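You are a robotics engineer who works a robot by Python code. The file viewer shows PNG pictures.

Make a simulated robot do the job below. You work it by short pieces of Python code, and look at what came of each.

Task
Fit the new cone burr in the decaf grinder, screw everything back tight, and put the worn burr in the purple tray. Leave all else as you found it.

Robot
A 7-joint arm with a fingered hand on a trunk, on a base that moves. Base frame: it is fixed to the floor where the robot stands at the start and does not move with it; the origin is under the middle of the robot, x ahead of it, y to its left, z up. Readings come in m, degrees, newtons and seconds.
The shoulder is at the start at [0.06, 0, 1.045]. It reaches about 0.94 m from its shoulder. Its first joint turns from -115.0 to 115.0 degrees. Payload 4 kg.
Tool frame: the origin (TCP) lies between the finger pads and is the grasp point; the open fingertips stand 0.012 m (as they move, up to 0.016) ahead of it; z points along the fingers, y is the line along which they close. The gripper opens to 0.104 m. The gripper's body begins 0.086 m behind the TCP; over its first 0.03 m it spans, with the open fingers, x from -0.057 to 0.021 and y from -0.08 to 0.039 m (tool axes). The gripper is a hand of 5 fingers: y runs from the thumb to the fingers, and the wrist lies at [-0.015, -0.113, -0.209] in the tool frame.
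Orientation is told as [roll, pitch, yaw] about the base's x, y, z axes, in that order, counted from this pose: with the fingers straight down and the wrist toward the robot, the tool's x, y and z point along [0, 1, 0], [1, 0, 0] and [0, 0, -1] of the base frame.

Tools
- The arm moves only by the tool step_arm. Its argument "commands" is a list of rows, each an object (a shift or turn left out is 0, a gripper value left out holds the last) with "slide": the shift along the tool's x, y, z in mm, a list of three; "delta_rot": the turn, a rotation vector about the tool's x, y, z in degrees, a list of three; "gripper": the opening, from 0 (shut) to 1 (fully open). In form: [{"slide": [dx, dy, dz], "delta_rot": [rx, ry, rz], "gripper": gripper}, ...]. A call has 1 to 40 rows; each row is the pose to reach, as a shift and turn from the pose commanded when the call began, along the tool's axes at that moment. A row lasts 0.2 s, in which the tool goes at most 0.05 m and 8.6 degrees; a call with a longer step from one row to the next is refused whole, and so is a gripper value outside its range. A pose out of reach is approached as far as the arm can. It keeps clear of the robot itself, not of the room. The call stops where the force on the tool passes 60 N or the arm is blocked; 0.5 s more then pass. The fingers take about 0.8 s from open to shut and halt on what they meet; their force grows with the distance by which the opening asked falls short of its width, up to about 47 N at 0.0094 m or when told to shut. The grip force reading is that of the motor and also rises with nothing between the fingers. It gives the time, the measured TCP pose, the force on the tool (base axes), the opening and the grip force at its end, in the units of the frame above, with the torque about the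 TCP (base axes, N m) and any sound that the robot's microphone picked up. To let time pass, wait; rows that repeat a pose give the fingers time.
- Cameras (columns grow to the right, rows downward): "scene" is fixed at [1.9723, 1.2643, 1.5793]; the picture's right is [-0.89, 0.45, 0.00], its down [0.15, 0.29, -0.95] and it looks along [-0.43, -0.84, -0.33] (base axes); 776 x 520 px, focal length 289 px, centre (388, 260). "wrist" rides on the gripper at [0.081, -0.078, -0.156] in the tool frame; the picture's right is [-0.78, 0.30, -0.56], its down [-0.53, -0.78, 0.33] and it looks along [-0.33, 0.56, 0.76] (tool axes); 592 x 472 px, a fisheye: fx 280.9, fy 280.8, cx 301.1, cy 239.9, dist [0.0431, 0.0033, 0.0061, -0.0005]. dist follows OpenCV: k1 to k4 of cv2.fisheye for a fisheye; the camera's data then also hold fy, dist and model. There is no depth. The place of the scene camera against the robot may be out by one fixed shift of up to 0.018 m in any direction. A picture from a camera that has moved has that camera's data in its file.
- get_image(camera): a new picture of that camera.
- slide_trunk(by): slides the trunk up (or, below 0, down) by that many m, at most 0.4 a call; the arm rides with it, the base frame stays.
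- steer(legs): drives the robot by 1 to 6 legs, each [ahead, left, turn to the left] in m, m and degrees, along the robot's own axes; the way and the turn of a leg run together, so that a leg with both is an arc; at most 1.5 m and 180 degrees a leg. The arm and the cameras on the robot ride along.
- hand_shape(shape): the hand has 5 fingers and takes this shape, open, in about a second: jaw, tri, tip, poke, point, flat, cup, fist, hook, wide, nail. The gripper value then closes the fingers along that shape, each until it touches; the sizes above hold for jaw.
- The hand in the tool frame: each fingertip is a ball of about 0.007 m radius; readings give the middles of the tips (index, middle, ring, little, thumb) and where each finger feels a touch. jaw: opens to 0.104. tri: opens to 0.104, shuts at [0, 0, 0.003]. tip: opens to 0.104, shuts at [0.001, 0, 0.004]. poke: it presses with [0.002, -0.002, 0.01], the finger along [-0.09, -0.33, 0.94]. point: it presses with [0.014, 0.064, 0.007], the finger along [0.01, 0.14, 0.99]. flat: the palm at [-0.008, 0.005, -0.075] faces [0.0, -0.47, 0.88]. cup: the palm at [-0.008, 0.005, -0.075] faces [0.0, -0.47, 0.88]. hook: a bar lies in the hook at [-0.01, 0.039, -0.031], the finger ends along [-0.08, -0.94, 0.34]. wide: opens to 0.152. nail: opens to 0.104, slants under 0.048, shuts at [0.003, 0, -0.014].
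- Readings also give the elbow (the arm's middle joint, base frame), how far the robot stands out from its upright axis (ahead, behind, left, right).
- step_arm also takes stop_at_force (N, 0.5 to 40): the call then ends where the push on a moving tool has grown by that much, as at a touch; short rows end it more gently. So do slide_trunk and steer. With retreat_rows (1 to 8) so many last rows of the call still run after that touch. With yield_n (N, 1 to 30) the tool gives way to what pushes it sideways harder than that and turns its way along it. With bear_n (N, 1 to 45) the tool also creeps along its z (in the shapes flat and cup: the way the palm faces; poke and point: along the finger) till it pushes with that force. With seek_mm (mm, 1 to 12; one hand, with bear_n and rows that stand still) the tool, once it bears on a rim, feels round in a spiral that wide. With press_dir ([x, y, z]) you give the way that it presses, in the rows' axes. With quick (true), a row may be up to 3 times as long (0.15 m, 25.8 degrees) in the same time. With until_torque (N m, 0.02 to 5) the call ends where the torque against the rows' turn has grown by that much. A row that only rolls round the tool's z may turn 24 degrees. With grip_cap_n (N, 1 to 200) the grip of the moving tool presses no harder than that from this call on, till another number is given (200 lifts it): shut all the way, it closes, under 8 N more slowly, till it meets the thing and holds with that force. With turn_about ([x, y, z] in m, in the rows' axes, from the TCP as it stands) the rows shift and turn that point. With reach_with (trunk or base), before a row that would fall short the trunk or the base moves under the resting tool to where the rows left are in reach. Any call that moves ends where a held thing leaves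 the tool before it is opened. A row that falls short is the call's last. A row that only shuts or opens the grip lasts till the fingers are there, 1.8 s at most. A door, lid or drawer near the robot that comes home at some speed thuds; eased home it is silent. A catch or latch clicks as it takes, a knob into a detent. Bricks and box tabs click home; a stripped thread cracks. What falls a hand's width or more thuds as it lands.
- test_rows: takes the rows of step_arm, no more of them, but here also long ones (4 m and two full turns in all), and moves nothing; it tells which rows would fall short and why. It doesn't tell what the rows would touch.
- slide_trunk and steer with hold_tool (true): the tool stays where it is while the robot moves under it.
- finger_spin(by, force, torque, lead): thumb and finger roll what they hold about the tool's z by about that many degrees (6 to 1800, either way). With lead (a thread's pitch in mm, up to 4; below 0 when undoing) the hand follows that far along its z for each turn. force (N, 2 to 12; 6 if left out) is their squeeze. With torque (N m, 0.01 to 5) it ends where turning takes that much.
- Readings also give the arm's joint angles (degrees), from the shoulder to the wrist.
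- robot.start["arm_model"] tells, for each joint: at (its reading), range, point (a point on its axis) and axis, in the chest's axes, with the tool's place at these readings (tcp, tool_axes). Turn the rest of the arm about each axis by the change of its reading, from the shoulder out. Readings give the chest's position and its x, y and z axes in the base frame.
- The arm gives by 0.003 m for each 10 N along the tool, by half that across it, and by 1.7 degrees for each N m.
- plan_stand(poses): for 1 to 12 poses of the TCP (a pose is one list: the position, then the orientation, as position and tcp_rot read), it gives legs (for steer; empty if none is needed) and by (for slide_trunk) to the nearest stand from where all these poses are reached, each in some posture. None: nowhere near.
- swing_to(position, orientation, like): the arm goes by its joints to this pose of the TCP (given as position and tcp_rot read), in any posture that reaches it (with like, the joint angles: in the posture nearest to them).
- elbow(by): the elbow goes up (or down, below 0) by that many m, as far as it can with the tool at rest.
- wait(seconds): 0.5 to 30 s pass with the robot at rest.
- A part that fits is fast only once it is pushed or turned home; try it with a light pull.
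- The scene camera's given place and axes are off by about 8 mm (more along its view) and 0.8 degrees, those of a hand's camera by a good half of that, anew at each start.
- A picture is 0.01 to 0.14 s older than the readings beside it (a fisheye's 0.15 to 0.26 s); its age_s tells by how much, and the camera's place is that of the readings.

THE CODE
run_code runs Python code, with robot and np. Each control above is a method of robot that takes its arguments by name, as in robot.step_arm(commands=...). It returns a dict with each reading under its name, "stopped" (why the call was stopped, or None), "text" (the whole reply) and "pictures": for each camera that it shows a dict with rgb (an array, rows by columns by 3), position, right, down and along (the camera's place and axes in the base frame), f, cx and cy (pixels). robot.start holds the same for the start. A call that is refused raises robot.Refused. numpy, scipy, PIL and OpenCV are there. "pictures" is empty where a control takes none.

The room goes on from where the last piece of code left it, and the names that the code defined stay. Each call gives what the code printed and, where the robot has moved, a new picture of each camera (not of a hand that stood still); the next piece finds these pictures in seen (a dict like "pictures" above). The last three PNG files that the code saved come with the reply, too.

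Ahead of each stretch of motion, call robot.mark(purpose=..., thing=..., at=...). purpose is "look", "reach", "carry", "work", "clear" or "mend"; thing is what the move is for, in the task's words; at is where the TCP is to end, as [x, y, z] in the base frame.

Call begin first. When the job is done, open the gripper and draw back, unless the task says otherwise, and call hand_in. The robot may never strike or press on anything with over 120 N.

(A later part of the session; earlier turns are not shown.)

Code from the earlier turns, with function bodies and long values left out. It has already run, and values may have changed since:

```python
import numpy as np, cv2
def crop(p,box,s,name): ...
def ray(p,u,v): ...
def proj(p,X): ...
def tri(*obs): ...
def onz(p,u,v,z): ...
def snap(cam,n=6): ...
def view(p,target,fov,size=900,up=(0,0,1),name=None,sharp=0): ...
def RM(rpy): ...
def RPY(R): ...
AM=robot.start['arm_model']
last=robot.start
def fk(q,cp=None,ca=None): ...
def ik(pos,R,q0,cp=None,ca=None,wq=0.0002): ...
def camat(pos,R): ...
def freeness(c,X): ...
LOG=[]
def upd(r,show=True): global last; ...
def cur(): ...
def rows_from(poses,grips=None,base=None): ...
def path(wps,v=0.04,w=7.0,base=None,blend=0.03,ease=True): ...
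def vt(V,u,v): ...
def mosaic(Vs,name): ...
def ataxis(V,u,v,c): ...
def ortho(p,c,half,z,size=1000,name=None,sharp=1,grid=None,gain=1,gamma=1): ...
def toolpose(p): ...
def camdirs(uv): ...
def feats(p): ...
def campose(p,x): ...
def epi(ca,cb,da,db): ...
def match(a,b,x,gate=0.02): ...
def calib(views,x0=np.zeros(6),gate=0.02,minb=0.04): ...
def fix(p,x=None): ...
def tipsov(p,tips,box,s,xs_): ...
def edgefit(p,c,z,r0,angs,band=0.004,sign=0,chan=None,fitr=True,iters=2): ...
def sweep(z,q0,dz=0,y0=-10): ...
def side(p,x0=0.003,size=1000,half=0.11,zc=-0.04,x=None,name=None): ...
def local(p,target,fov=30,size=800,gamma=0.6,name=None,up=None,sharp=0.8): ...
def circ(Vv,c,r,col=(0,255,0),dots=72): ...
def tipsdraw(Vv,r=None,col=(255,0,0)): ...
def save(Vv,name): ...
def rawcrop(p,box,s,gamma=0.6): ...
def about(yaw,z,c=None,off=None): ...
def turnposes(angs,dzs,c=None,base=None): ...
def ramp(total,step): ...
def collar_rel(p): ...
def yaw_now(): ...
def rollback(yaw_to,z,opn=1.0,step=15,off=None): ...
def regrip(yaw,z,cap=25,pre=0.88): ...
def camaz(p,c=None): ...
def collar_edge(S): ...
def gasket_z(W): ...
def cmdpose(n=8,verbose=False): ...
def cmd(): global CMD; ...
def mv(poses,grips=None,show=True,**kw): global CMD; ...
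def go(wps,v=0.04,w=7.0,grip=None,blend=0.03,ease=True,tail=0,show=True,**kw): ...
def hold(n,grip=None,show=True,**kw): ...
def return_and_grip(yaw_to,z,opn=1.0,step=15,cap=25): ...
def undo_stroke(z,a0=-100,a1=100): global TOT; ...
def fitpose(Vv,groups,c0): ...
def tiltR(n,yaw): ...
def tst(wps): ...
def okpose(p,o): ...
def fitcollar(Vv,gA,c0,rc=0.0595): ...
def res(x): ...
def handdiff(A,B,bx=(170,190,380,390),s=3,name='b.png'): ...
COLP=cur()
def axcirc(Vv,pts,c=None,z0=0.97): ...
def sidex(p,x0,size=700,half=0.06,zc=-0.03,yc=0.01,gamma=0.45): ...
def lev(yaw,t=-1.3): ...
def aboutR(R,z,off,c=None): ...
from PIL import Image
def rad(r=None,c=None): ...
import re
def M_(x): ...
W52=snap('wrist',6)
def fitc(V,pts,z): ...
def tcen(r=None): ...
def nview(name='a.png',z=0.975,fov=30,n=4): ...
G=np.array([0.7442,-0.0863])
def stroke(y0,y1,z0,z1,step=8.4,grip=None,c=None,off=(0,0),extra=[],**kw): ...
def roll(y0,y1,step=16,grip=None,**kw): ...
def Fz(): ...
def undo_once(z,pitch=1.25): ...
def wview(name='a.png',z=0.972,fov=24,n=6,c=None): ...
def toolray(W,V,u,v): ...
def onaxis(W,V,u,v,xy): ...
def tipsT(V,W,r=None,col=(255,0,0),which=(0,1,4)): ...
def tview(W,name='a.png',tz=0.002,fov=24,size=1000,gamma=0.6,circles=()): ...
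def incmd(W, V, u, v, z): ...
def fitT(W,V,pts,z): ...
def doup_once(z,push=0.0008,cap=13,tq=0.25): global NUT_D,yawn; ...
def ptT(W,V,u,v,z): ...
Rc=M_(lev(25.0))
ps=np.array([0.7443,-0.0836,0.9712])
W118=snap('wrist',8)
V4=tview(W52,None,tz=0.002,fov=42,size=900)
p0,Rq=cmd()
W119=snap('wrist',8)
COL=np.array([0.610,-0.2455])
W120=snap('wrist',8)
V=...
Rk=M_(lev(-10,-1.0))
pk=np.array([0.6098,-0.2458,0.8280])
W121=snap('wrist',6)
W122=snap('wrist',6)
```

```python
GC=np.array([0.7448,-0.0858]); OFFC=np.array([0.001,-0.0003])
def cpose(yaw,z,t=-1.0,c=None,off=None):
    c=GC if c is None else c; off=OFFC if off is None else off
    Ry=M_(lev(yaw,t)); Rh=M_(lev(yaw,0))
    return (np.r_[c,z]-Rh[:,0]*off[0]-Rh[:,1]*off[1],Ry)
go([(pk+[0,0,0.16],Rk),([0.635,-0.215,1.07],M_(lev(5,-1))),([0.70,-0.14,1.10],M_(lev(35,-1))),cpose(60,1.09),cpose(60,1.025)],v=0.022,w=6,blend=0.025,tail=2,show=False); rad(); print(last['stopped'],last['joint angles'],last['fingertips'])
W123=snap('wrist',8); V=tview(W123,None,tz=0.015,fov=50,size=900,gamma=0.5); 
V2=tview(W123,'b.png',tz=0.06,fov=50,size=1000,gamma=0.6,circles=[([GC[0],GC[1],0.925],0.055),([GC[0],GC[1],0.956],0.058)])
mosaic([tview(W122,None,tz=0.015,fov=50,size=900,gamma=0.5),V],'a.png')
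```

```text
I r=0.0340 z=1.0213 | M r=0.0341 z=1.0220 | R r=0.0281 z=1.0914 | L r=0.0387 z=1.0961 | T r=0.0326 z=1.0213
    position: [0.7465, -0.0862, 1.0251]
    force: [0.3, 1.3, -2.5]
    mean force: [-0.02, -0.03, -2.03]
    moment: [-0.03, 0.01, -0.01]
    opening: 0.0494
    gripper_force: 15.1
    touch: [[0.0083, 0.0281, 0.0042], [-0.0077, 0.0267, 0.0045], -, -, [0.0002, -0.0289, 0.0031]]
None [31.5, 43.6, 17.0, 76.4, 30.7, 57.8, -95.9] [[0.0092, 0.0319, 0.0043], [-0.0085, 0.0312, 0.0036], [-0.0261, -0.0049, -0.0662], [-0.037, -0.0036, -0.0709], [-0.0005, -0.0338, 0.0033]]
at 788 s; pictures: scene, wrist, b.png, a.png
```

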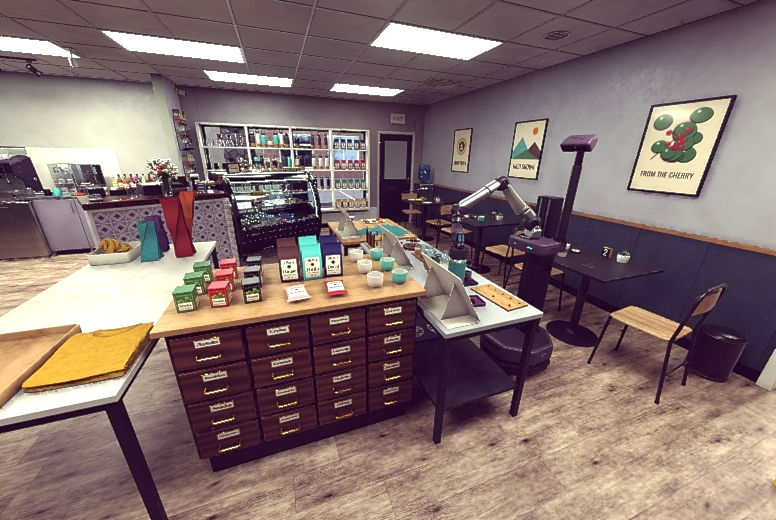

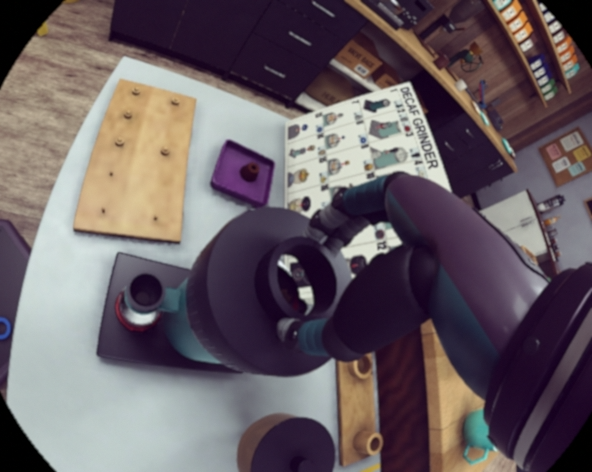

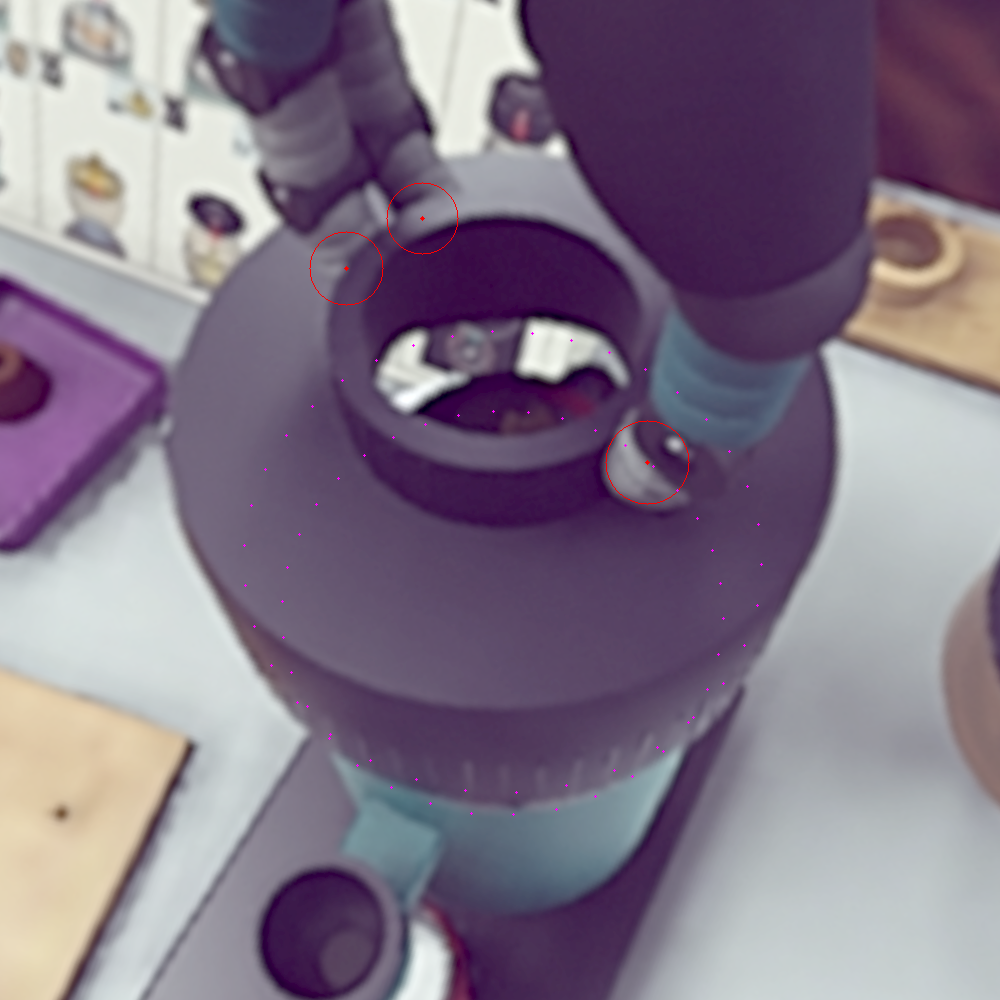

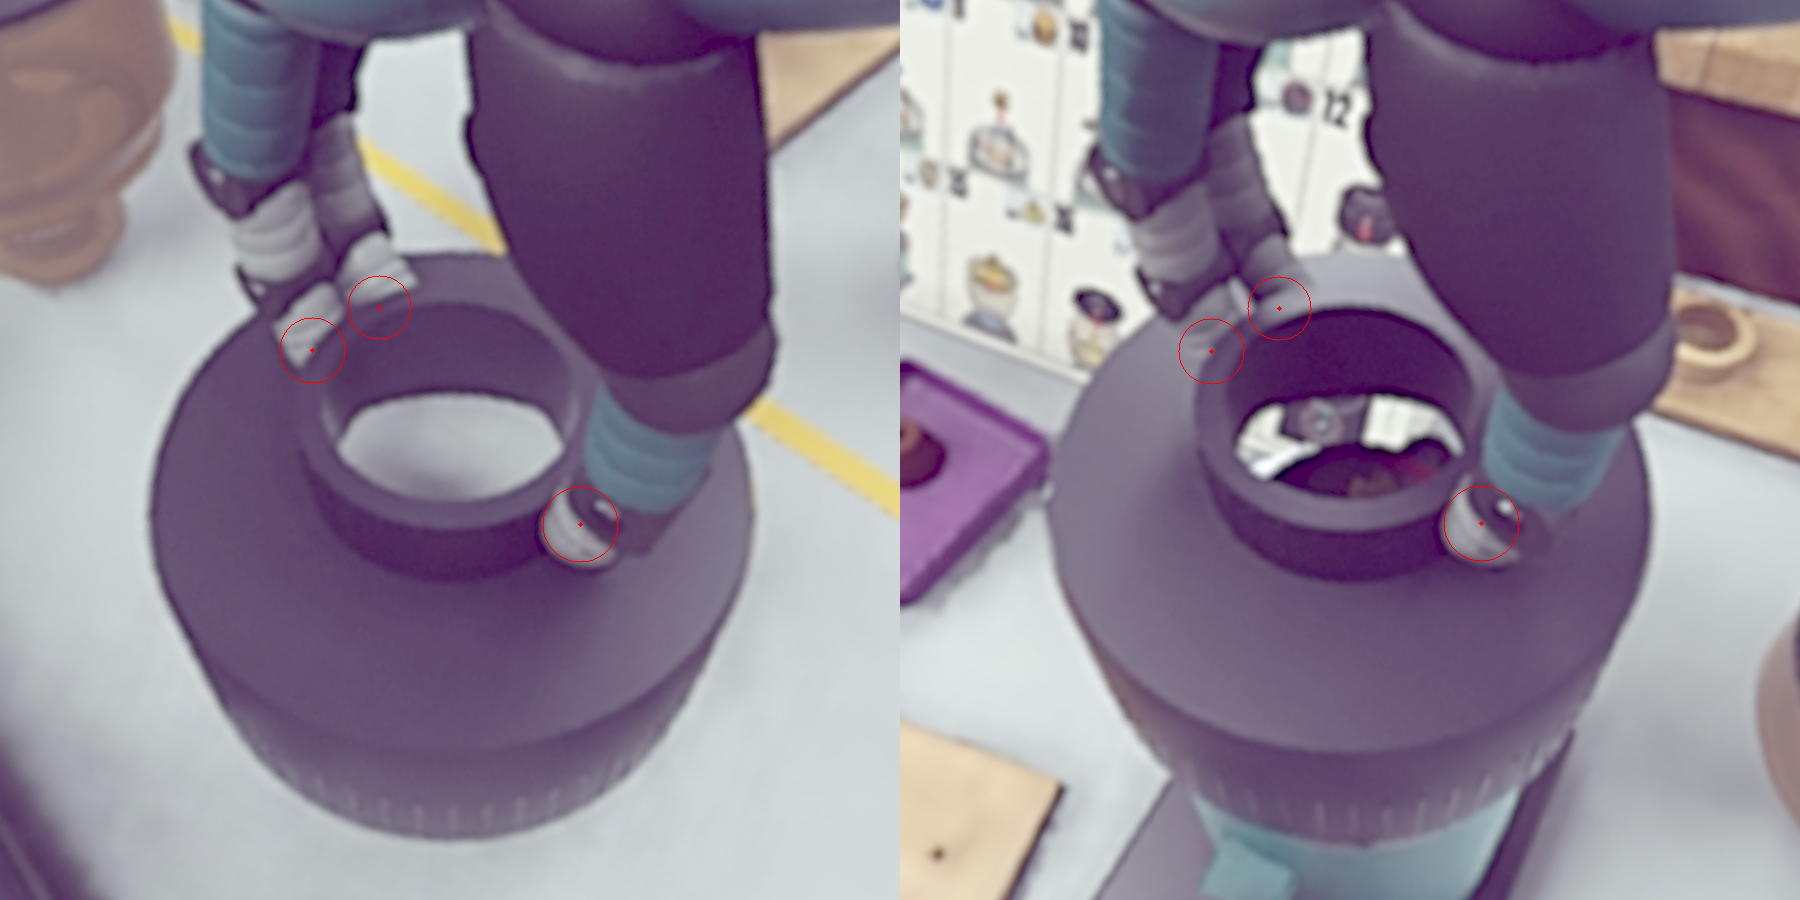

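```python
GC=np.array([0.7450,-0.0866])
mv([cpose(60,1.022)],show=False)
go([cpose(60,0.999)],v=0.002,ease=False,stop_at_force=4.5,show=False); rad(); print(last['stopped'],cmd()[0],last['fingertips'])
W124=snap('wrist',8); mosaic([tview(W123,None,tz=0.015,fov=50,size=900,gamma=0.5),tview(W124,None,tz=0.015,fov=50,size=900,gamma=0.5)],'a.png')
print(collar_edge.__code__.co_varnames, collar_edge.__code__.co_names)
```

```text
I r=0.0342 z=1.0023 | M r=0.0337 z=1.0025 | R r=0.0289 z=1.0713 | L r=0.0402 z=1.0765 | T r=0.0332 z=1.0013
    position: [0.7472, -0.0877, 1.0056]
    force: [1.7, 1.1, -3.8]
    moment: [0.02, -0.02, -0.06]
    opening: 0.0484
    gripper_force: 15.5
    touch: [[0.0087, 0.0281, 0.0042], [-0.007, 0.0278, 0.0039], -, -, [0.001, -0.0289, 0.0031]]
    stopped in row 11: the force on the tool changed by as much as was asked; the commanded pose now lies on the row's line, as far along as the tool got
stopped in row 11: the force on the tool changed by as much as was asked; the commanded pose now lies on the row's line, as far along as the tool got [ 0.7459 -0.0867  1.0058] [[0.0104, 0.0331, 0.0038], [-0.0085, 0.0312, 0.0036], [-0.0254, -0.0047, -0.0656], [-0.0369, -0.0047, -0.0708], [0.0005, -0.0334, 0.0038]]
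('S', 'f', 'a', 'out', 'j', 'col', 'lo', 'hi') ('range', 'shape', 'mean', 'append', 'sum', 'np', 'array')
at 791 s; pictures: scene, wrist, a.png
```

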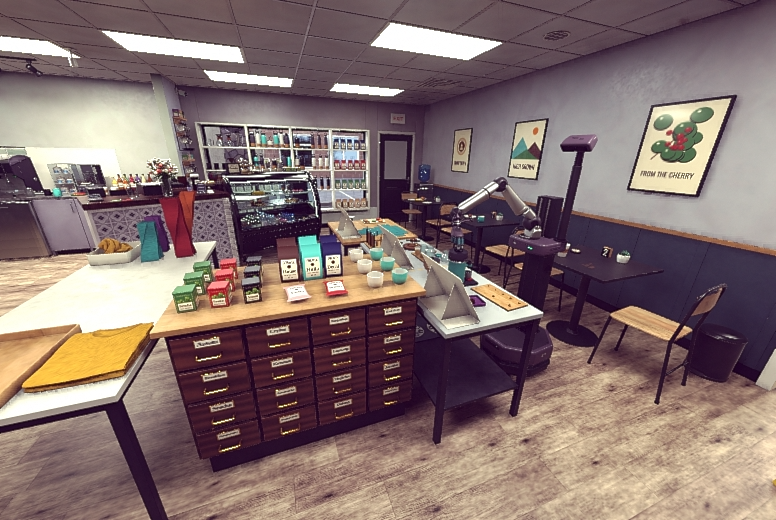

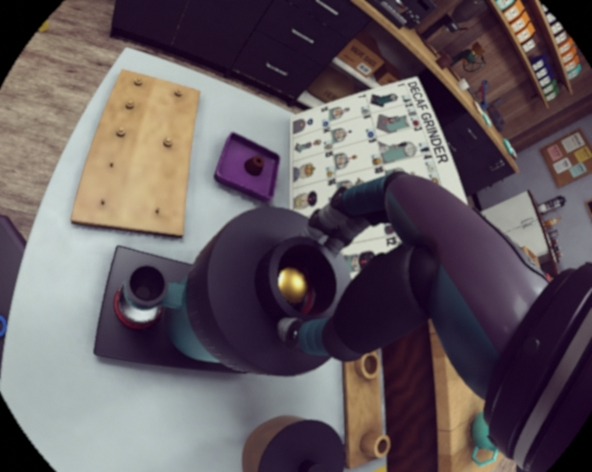

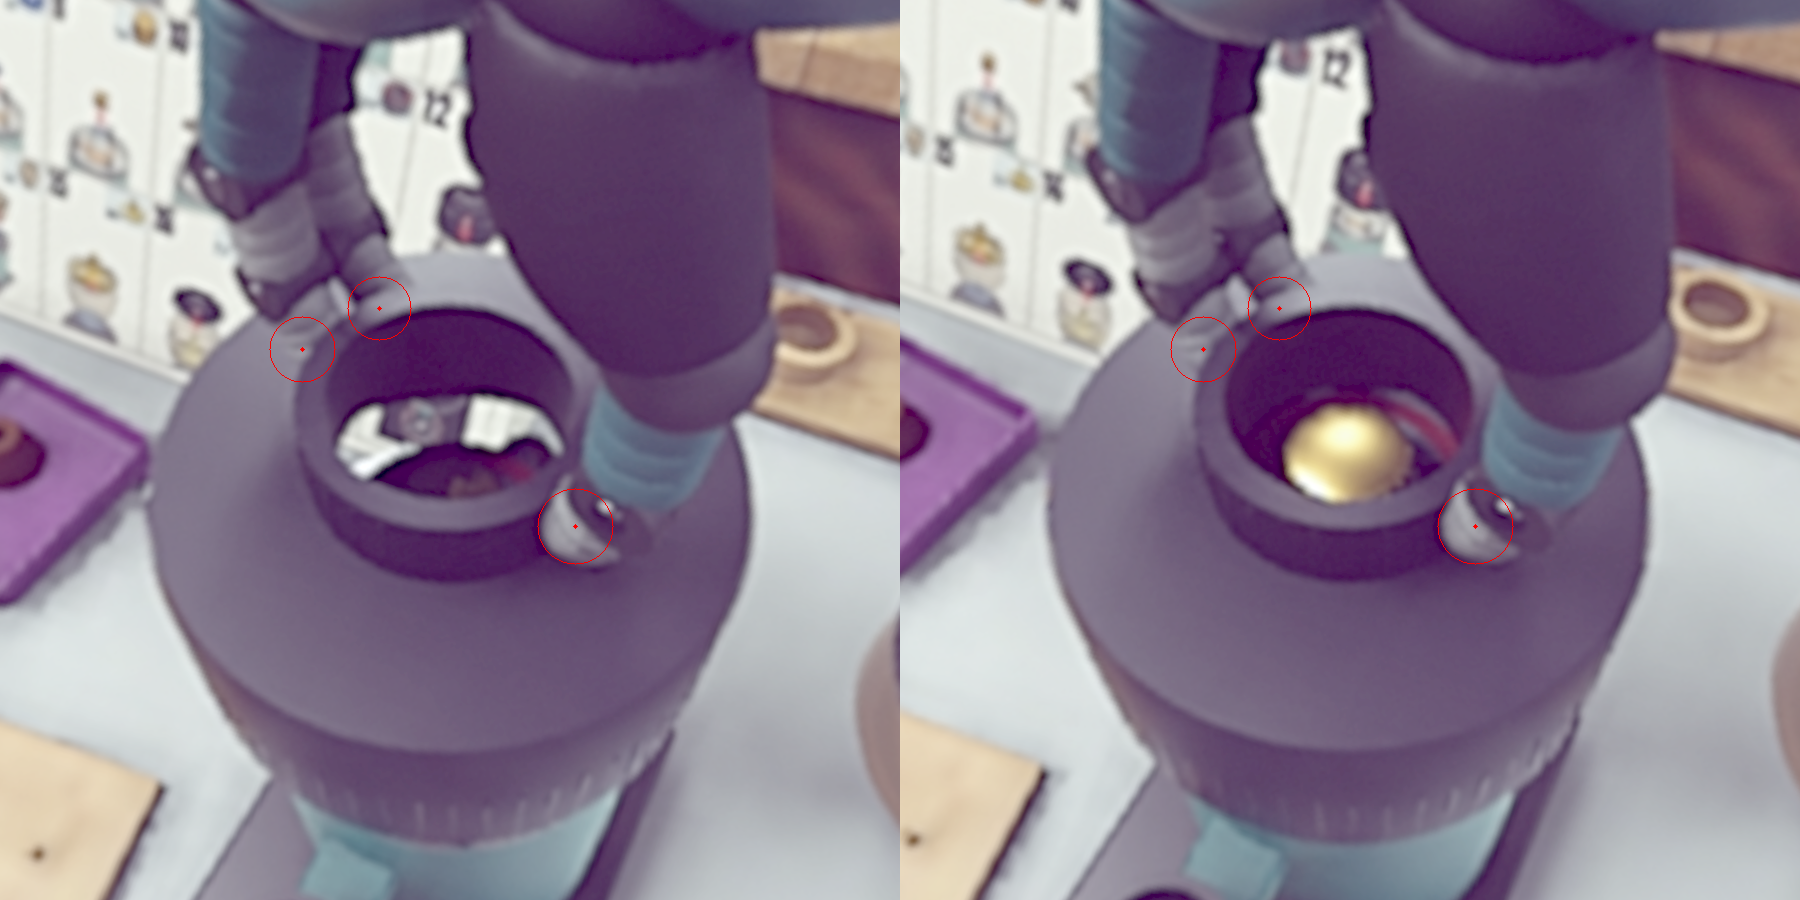

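```python
def cstroke(y0,y1,z0,z1,step=8.4,tail=1,**kw):
    a=np.array(ramp(abs(y1-y0),step))
    poses=[cpose(y0+(y1-y0)*f,z0+(z1-z0)*f) for f in a]; poses+= [poses[-1]]*tail
    return mv(poses,show=False,**kw)
GC=np.array([0.7452,-0.0862])
robot.mark(purpose='work',thing='screw collar',at=[G[0],G[1],0.996])
mv([cpose(60,1.0042),cpose(60,1.0032),cpose(60,1.0032)],show=False); print(last['force'],last['position'])
cstroke(60,-95,1.0032,1.0019,until_torque=0.8,tail=2); rad(); print(last['stopped'],last['joint angles'])
COL_D=155
W125=snap('wrist',6); tview(W125,'a.png',tz=0.015,fov=50,size=900,gamma=0.5)
```

```text
[1.4, 0.5, 1.9] [0.7462, -0.0875, 1.0047]
I r=0.0332 z=0.9999 | M r=0.0323 z=1.0003 | R r=0.0266 z=1.0691 | L r=0.0379 z=1.0744 | T r=0.0340 z=0.9996
    position: [0.7434, -0.086, 1.0035]
    force: [-1.4, 2.2, 2.7]
    mean force: [-1.35, 2.04, 3.75]
    moment: [-0.01, 0.0, 0.05]
    opening: 0.0485
    gripper_force: 15.0
    touch: [[0.0072, 0.0267, 0.004], [-0.0089, 0.0261, 0.0034], -, -, [0.0007, -0.0298, 0.0028]]
None [-41.0, 73.3, -79.8, 76.4, 35.7, 68.7, 70.4]
at 797 s; pictures: scene, wrist, a.png
```

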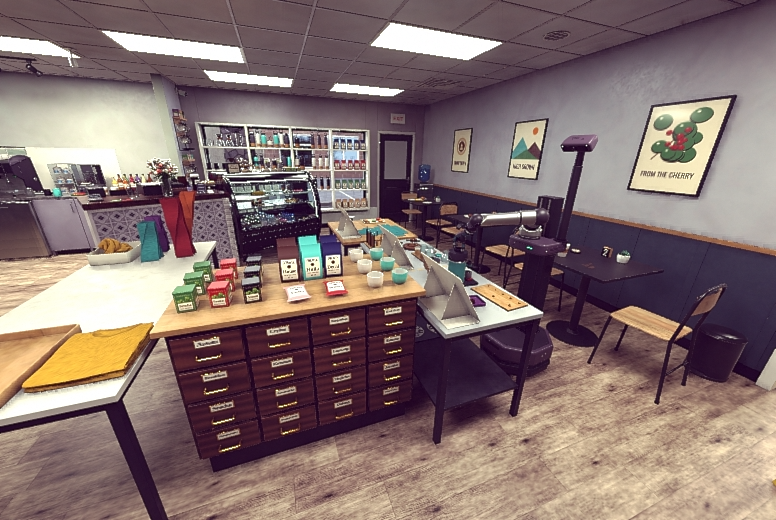

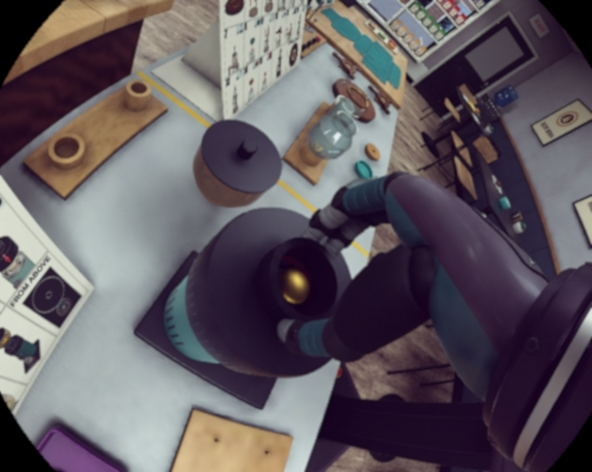

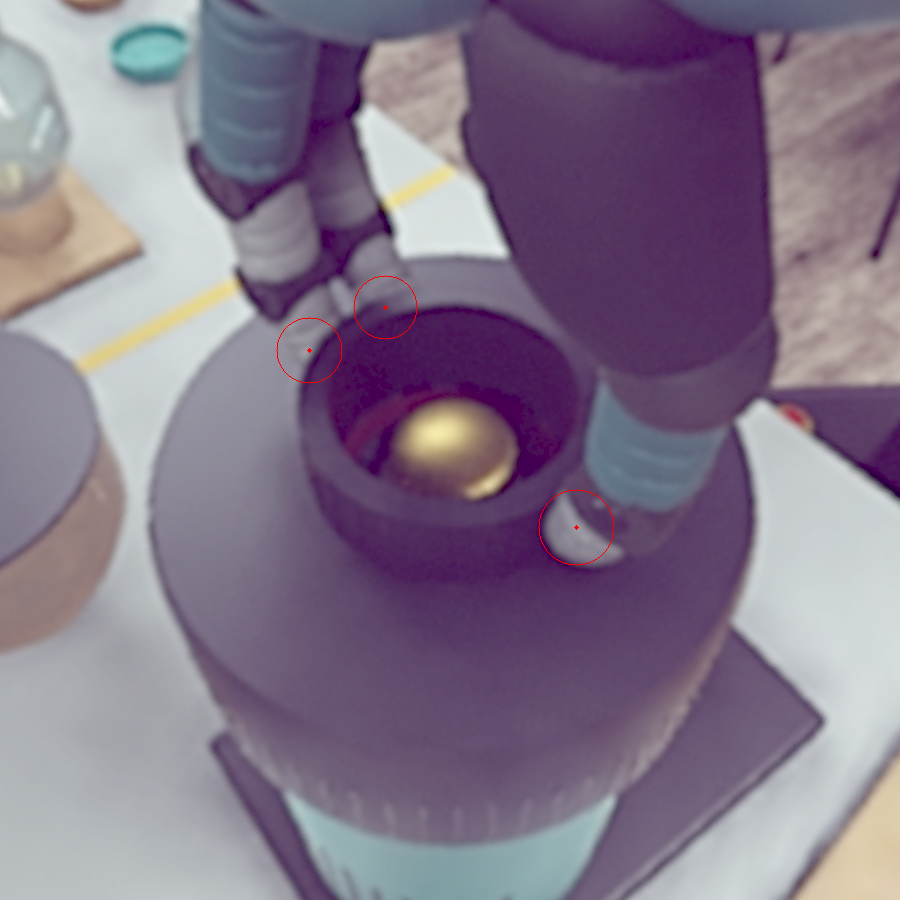

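```python
mv([cpose(-95,z) for z in (1.004,1.006,1.0072,1.0072,1.0072)],show=False); rad()
caught=Fz()<-4
print('caught',caught)
yawc=-95
def collar_once(z,cap=16,tq=0.6,push=0.0):
    global COL_D,yawc
    robot.mark(purpose='work',thing='screw collar',at=[G[0],G[1],z-0.0013])
    mv([cpose(yawc,z+0.0005),cpose(yawc,z)],grips=[0.0,0.68],show=False)
    hold(1,grip=0.68,show=False)
    a=np.array(ramp(95-yawc,8.4))
    # return with the fingers open
    mv([cpose(yawc+(95-yawc)*f,z) for f in np.array(ramp(95-yawc,17))],grips=None,show=False,quick=True)
    hold(2,grip=0.0,grip_cap_n=cap,show=False)
    t0=tcen()
    if t0 is None or len(t0)<3: print('bad grip'); rad(); yawc=95; return 'bad'
    cstroke(95,-95,z,z-0.00137-push,until_torque=tq)
    yawc=RPY(cmd()[1])[2]; COL_D+=95-yawc
    print(last['clock'],last['position'],last['force'],last['moment'],last['opening'],round(yawc),round(COL_D),last['stopped'])
    return last['stopped']
```

```text
I r=0.0325 z=1.0012 | M r=0.0316 z=1.0017 | R r=0.0265 z=1.0706 | L r=0.0377 z=1.0759 | T r=0.0347 z=1.0011
    position: [0.7436, -0.0853, 1.0049]
    force: [-2.2, 0.8, -8.3]
    mean force: [-2.78, -0.04, -7.38]
    moment: [0.04, -0.01, 0.06]
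    opening: 0.0484
    gripper_force: 14.3
    touch: [[0.0075, 0.0287, 0.0033], [-0.0079, 0.0268, 0.0039], -, -, [0.0015, -0.0295, 0.003]]
caught True
at 798 s; pictures: scene, wrist
```

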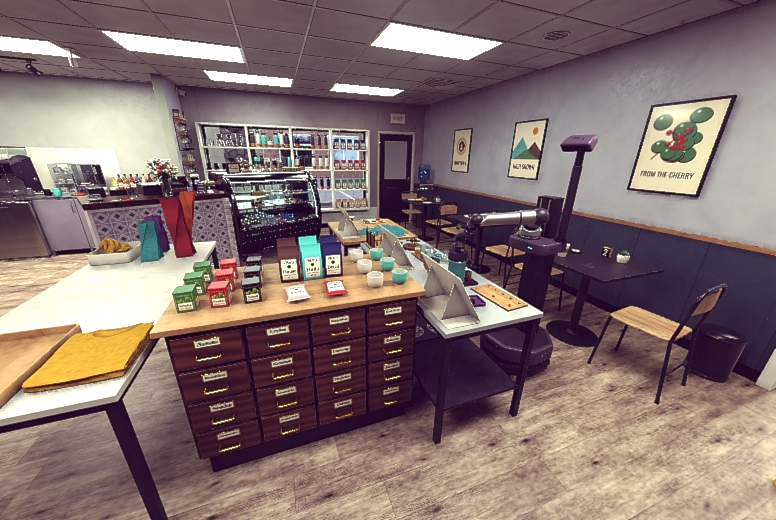

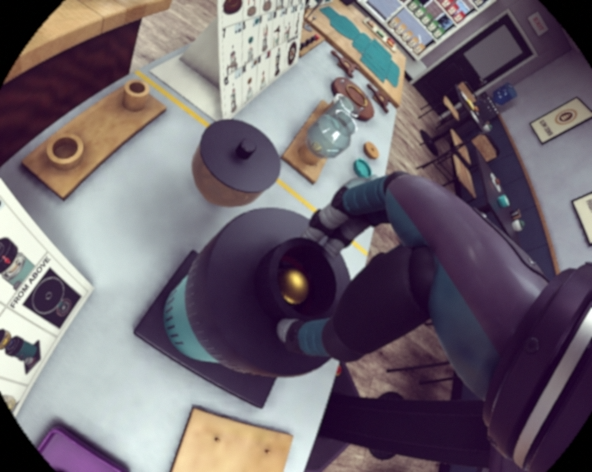

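```python
def collar_once(z,cap=16,tq=0.6,push=0.0):
    global COL_D,yawc
    robot.mark(purpose='work',thing='screw collar',at=[G[0],G[1],z-0.0013])
    mv([cpose(yawc,z+0.0005),cpose(yawc,z)],grips=[0.0,0.70],show=False)
    hold(1,grip=0.70,show=False)
    cstroke(yawc,95,z,z,tail=0)
    hold(2,grip=0.0,grip_cap_n=cap,show=False)
    t0=tcen()
    if t0 is None or len(t0)<3: print('bad grip'); rad(); yawc=95; return 'bad'
    cstroke(95,-95,z,z-0.00137-push,until_torque=tq)
    yawc=RPY(cmd()[1])[2]; COL_D+=95-yawc
    print(last['clock'],last['position'],last['force'],last['moment'],last['opening'],round(yawc),round(COL_D),last['stopped'])
    return last['stopped']
GC=np.array([0.7447,-0.0857]); OFFC=np.array([0.0003,-0.0003])
zc=1.0030
for k in range(3):
    s=collar_once(zc); zc-=0.00137
    if s: break
rad(); W126=snap('wrist',6); tview(W126,'a.png',tz=0.015,fov=50,size=900,gamma=0.5)
```

```text
814.2 [0.7447, -0.0852, 1.0035] [-0.4, -1.7, 0.5] [0.0, 0.01, 0.07] 0.0481 -95 345 None
830.2 [0.7459, -0.0854, 0.9995] [2.2, -0.4, 1.1] [0.02, 0.0, 0.07] 0.0481 -95 535 None
846.4 [0.7455, -0.0843, 0.9994] [-0.9, 2.3, 2.0] [0.05, 0.01, 0.09] 0.0482 -95 725 None
I r=0.0319 z=0.9963 | M r=0.0315 z=0.9959 | R r=0.0255 z=1.0652 | L r=0.0370 z=1.0701 | T r=0.0361 z=0.9953
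    position: [0.7455, -0.0843, 0.9994]
    force: [-0.9, 2.3, 2.0]
    moment: [0.05, 0.01, 0.09]
    opening: 0.0482
    gripper_force: 15.9
    touch: [[0.008, 0.0267, 0.0031], [-0.0076, 0.0272, 0.0042], -, -, [0.0002, -0.028, 0.0029]]
at 846 s; pictures: scene, wrist, a.png
```

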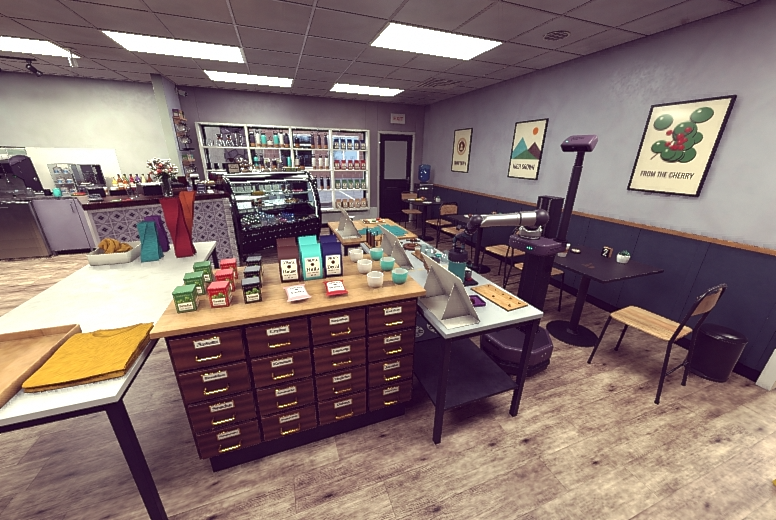

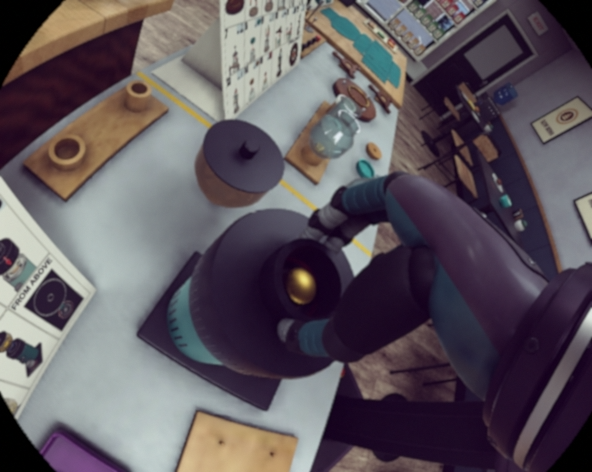

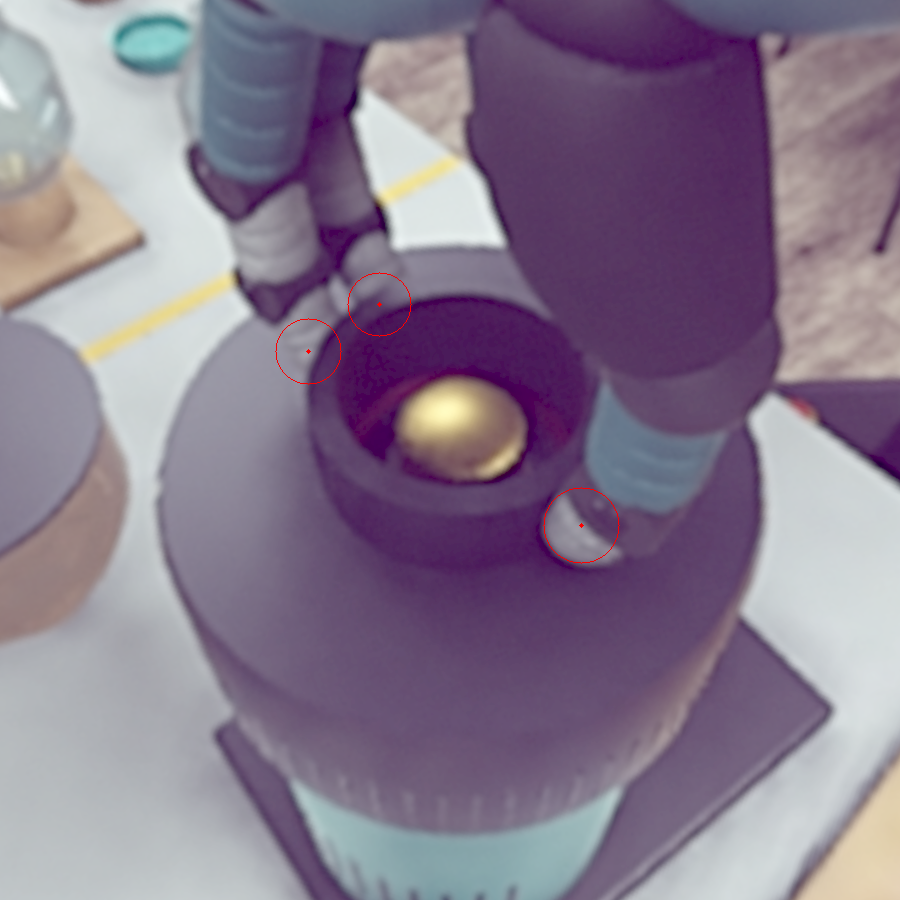

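```python
zc=1.0000
for k in range(3):
    s=collar_once(zc,cap=20,tq=0.5,push=-0.0002); zc-=0.0012
    if s: break
rad(); print(last['tcp_rot']); W127=snap('wrist',6); tview(W127,'a.png',tz=0.015,fov=50,size=900,gamma=0.5)
```

```text
862.2 [0.7451, -0.0841, 1.0009] [4.4, 2.6, -0.6] [0.08, 0.0, 0.02] 0.0466 -95 915 None
877.9 [0.7424, -0.0844, 0.998] [-2.0, -1.4, 0.0] [0.04, 0.0, 0.44] 0.0458 -86 1096 stopped in row 24: the torque grew by the amount asked; the commanded pose is now the measured one
I r=0.0307 z=0.9937 | M r=0.0324 z=0.9947 | R r=0.0277 z=1.0637 | L r=0.0399 z=1.0678 | T r=0.0358 z=0.9943
    position: [0.7424, -0.0844, 0.998]
    force: [-2.0, -1.4, 0.0]
    moment: [0.04, 0.0, 0.44]
    opening: 0.0458
    gripper_force: 20.2
    touch: [[0.0093, 0.0278, 0.0044], [-0.0065, 0.0285, 0.0043], -, -, [-0.0003, -0.0274, 0.0024]]
    stopped in row 24: the torque grew by the amount asked; the commanded pose is now the measured one
[-0.1, -1.2, -85.6]
at 878 s; pictures: scene, wrist, a.png
```

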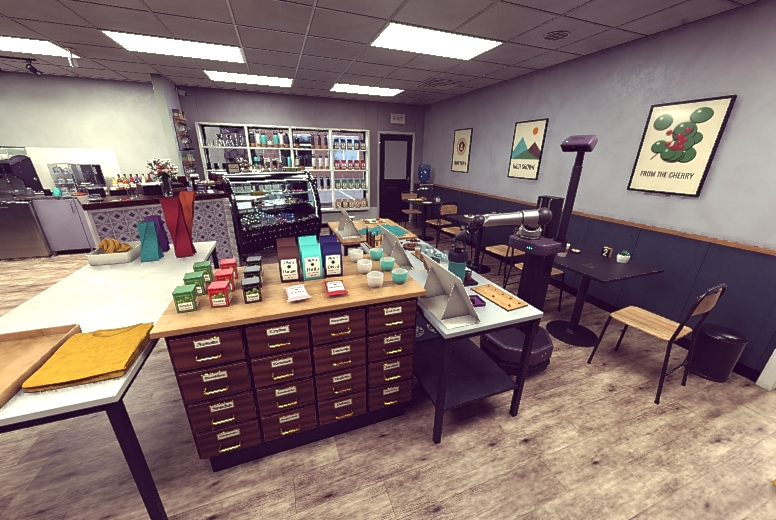

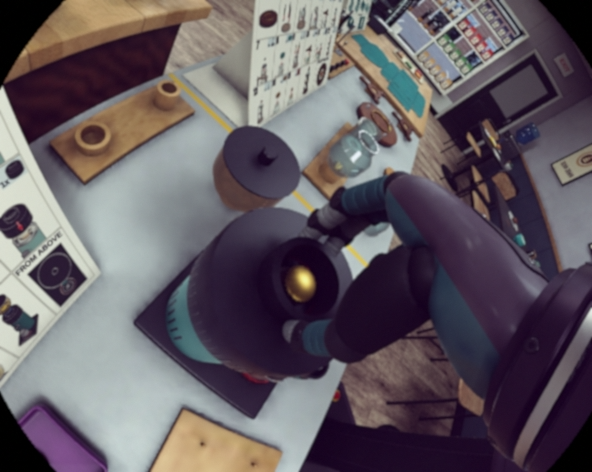

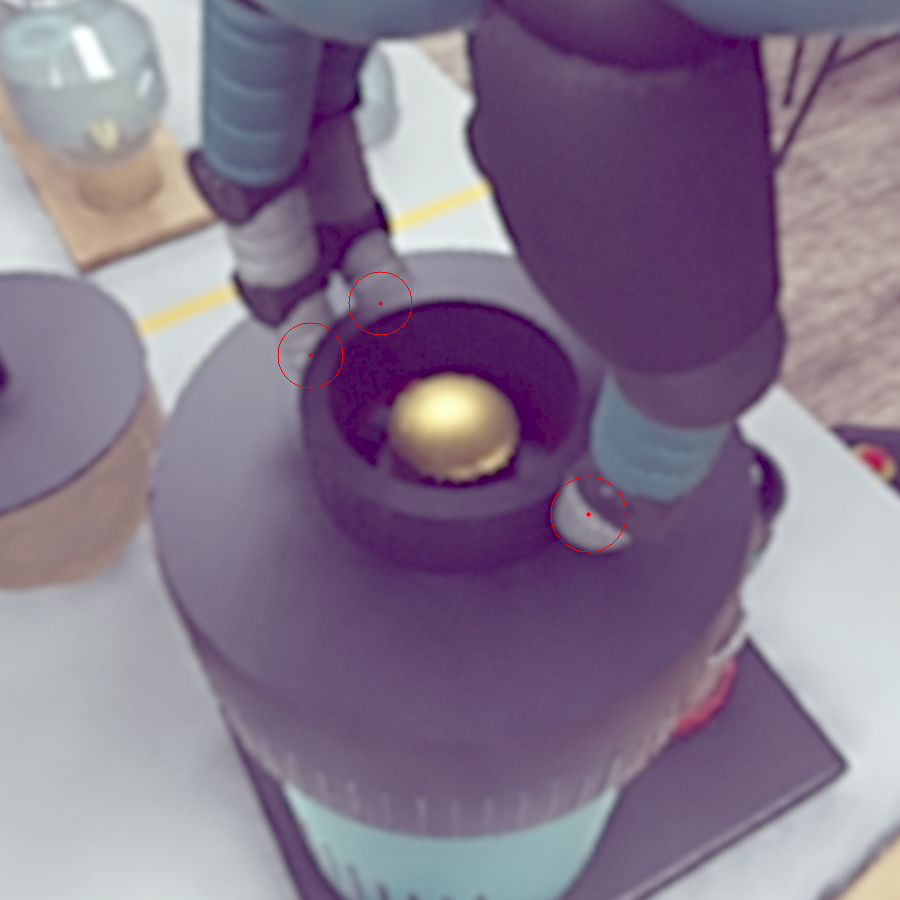

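```python
for i in range(10,26):
    t=LOG[i] if isinstance(LOG[i],str) else LOG[i]['text']
    g=lambda k:(re.search(r'^'+k+r': (.*)$',t,re.M) or [0,''])[1]
    print(i,g('clock'),g('shape'),g('tcp_rot'),'gf',g('gripper_force'),'M',g('moment'),[l for l in t.split('\n') if l.startswith('stopped')])
print(tst([cpose(y,0.998) for y in (-92,-99,-106,-113)]))
```

```text
10 30.9 tri [0.1, 0.1, -19.7] gf 9.9 M [0.01, 0.0, -0.03] []
11 33.5 tri [0.2, 0.1, 9.7] gf 9.9 M [0.0, 0.0, 0.01] []
12 35.2 tri [0.3, 0.1, 9.6] gf 10.2 M [-0.01, -0.03, 0.0] ["stopped in row 5: the force on the tool changed by as much as was asked; the commanded pose now lies on the row's line, as far along as the tool got"]
13 36.5 tri [0.3, 0.0, 9.6] gf 9.7 M [0.05, 0.0, 0.02] []
14 38.2 tri [0.3, 0.0, 9.6] gf 0.0 M [0.01, 0.02, 0.02] []
15 41.6 tri [0.1, -0.5, -49.9] gf 0.1 M [-0.02, 0.01, 0.01] []
16 42.6 wide [0.2, -0.4, -49.8] gf 0.0 M [-0.01, 0.0, -0.05] []
17 45.2 wide [-0.2, -0.2, -69.9] gf 0.0 M [0.02, -0.02, -0.01] []
18 46.4 wide [-0.2, 0.3, -70.0] gf 0.1 M [-0.01, 0.04, -0.04] []
19 48.4 wide [0.3, -0.3, -69.8] gf 25.3 M [-0.12, -0.11, 0.13] []
20 50.9 wide [0.2, -0.3, -46.5] gf 25.2 M [-0.04, -0.09, -0.05] []
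21 55.9 wide [0.3, -0.4, 89.7] gf 24.8 M [-0.06, 0.08, -0.12] []
22 57.1 wide [0.3, -0.3, 90.0] gf 24.9 M [-0.09, 0.12, 0.06] ["stopped in row 4: the force on the tool changed by as much as was asked; the commanded pose now lies on the row's line, as far along as the tool got"]
23 62.8 wide [-0.6, 0.4, -99.9] gf 0.1 M [-0.03, 0.03, -0.01] []
24 65.0 wide [0.3, -0.2, -100.0] gf 24.5 M [0.14, -0.08, 0.04] []
25 70.8 wide [0.7, -0.3, 99.8] gf 25.1 M [-0.16, 0.04, -0.05] []
every row is in reach
at 878 s; pictures: scene, wrist
```

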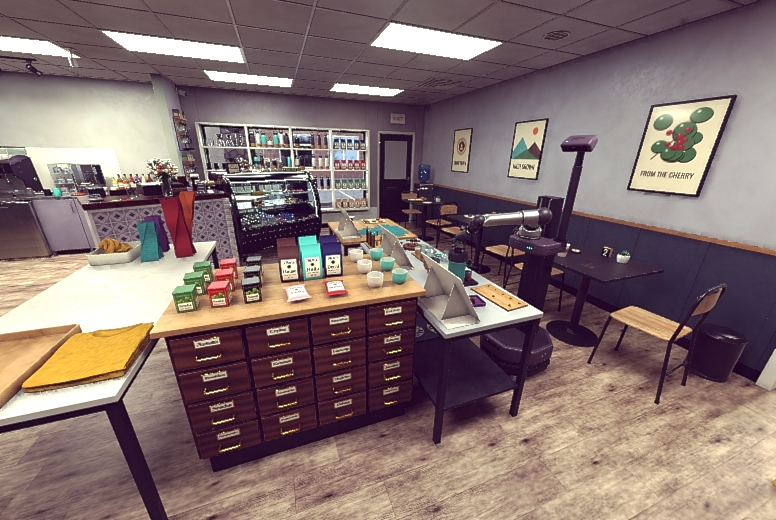

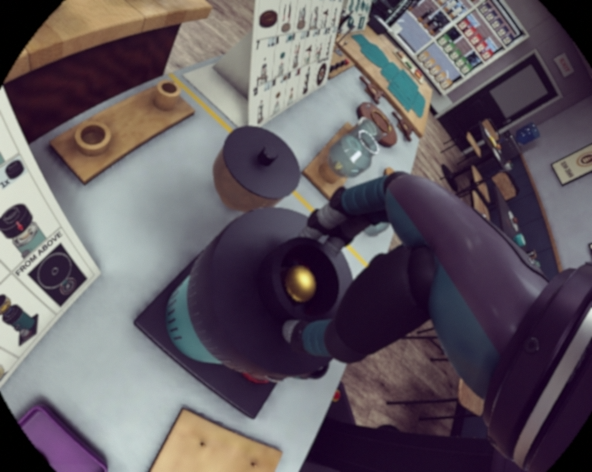

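```python
p0,Rq=cmd(); y=RPY(Rq)[2]; print(p0,y); prev=last['moment'][2]
for k in range(4):
    poses=[(p0,M_(lev(y-d,-1.0))) for d in (2,4,4)]
    mv(poses,show=False); y-=4
    print(round(y,1),last['tcp_rot'],last['force'],last['moment'],last['opening'],last['gripper_force'],last['fingertips'][0],last['fingertips'][4],[l for l in last['text'].split('\n') if 'sound' in l or 'hear' in l])
    m=last['moment'][2]
    if m>0.9 or m<prev+0.03: break
    prev=m
W128=snap('wrist',6)
mosaic([ortho(fix(W127),[0.73,-0.05],0.16,0.765,size=800,grid=0.05,gamma=0.7),ortho(fix(W128),[0.73,-0.05],0.16,0.765,size=800,grid=0.05,gamma=0.7)],'a.png')
```

```text
[ 0.7451 -0.0857  0.9981] -85.9733483181635
-90.0 [-0.2, -1.1, -88.7] [-1.9, -1.0, 1.4] [-0.03, -0.02, 0.72] 0.0459 19.8 [0.01, 0.0315, 0.0049] [-0.0042, -0.0329, 0.0027] []
-94.0 [-0.1, -1.2, -92.7] [2.8, -2.7, 0.2] [0.01, -0.01, 0.66] 0.0458 20.1 [0.0083, 0.0318, 0.0039] [0.0008, -0.033, 0.0033] []
at 879 s; pictures: scene, wrist, a.png
```

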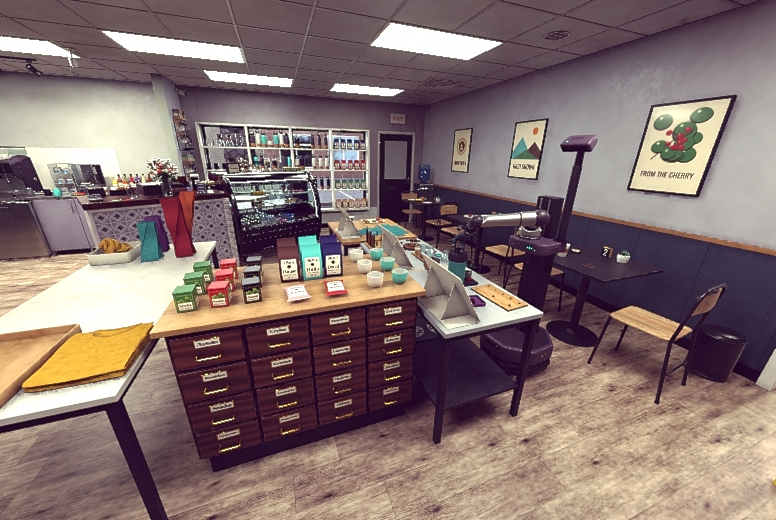

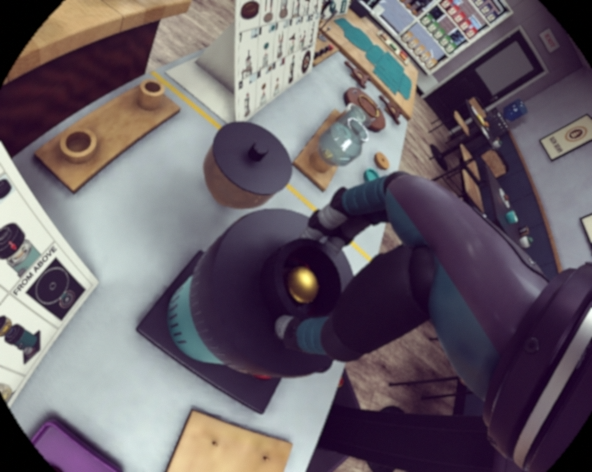

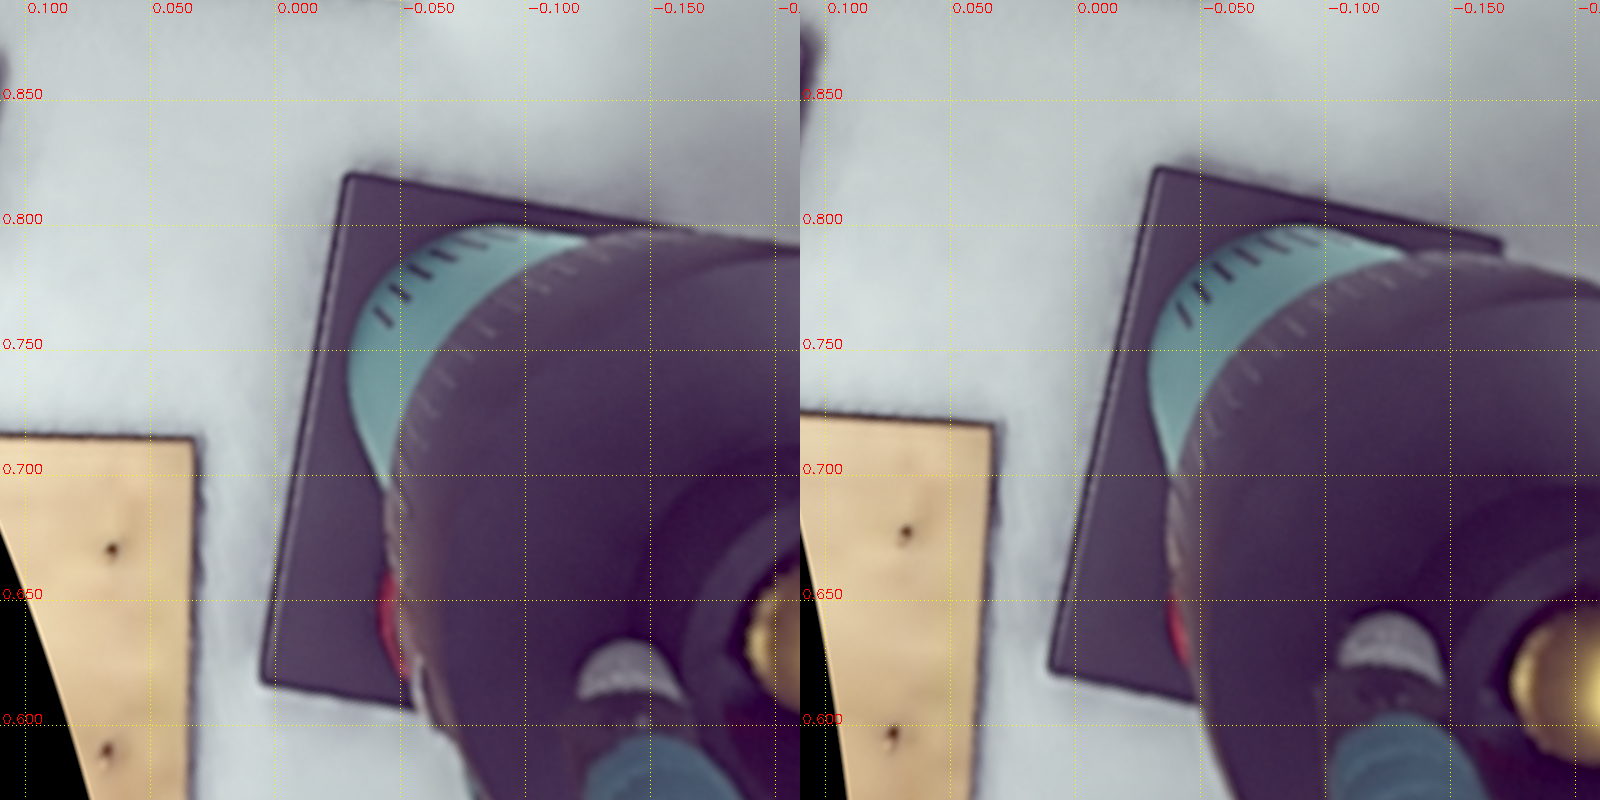

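```python
S130=snap('scene',4); W130=snap('wrist',4)
Image.fromarray(S130['rgb']).resize((1552,1040),Image.LANCZOS).save('a.png')
Image.fromarray((255*(W130['rgb']/255.)**0.6).astype(np.uint8)).resize((1184,944),Image.LANCZOS).save('b.png')
local(S130,np.array([0.2,0,0.5]),fov=40,size=900,name='c.png')
print(W130['position'],W130['along'])
print(AM)
print(robot.start['text'])
```

```text
[ 0.8325 -0.008   1.151 ] [-0.3625 -0.5549 -0.7488]
{'at': [-49.9, 12.57, 35.19, 120.32, 126.07, -59.22, -62.6], 'range': [[-112.0, 112.0], [-18.0, 155.0], [-147.0, 147.0], [2.0, 152.0], [-164.0, 164.0], [-115.0, 115.0], [-172.0, 172.0]], 'point': [[0.0597, -0.0014, -0.0999], [0.0597, -0.0016, 0.0001], [0.0744, 0.0157, 0.1026], [0.1086, 0.0562, 0.3418], [0.1078, 0.1417, 0.2696], [0.106, 0.3236, 0.116], [0.1482, 0.3237, 0.0602]], 'axis': [[0.0003, 0.0015, -1.0], [-0.7649, 0.6441, 0.0007], [0.1399, 0.165, 0.9763], [-0.9875, 0.0961, 0.1253], [-0.0075, 0.764, -0.6451], [0.7089, 0.4591, 0.5355], [0.6021, 0.0016, -0.7984]], 'slides': [False, False, False, False, False, False, False], 'tcp': [0.2195, 0.339, -0.0931], 'tool_axes': [[0.0, 1.0, 0.002], [1.0, 0.0, 0.0003], [0.0003, 0.002, -1.0]]}
clock: 0.0
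position: [0.2209, 0.3419, 0.9502]
tcp_rot: [0.0, 0.0, 0.1]
force: [0.1, -0.1, 0.6]
moment: [0.01, -0.02, -0.01]
opening: 0.1037
gripper_force: 0.0
shape: jaw
fingertips: [[0.0057, 0.0578, 0.0028], [-0.011, 0.0593, 0.0038], [-0.0285, 0.059, -0.0003], [-0.0427, 0.0572, -0.019], [-0.0005, -0.059, 0.0022]]
joint angles: [-49.9, 12.6, 35.2, 120.3, 126.1, -59.2, -62.6]
elbow: [0.1074, 0.0549, 1.3867]
trunk travel left (down, up): [-0.625, 0.365]
robot x, y, heading: [0.0013, -0.0027, 0.0]
stands out: [0.296, 0.276, 0.382, 0.276]
chest position: [0.0006, 0.0008, 1.0459]
chest axes: [[1.0, 0.0, -0.0003], [0.0, 1.0, -0.0015], [0.0003, 0.0015, 1.0]]
at 879 s; pictures: a.png, b.png, c.png
```

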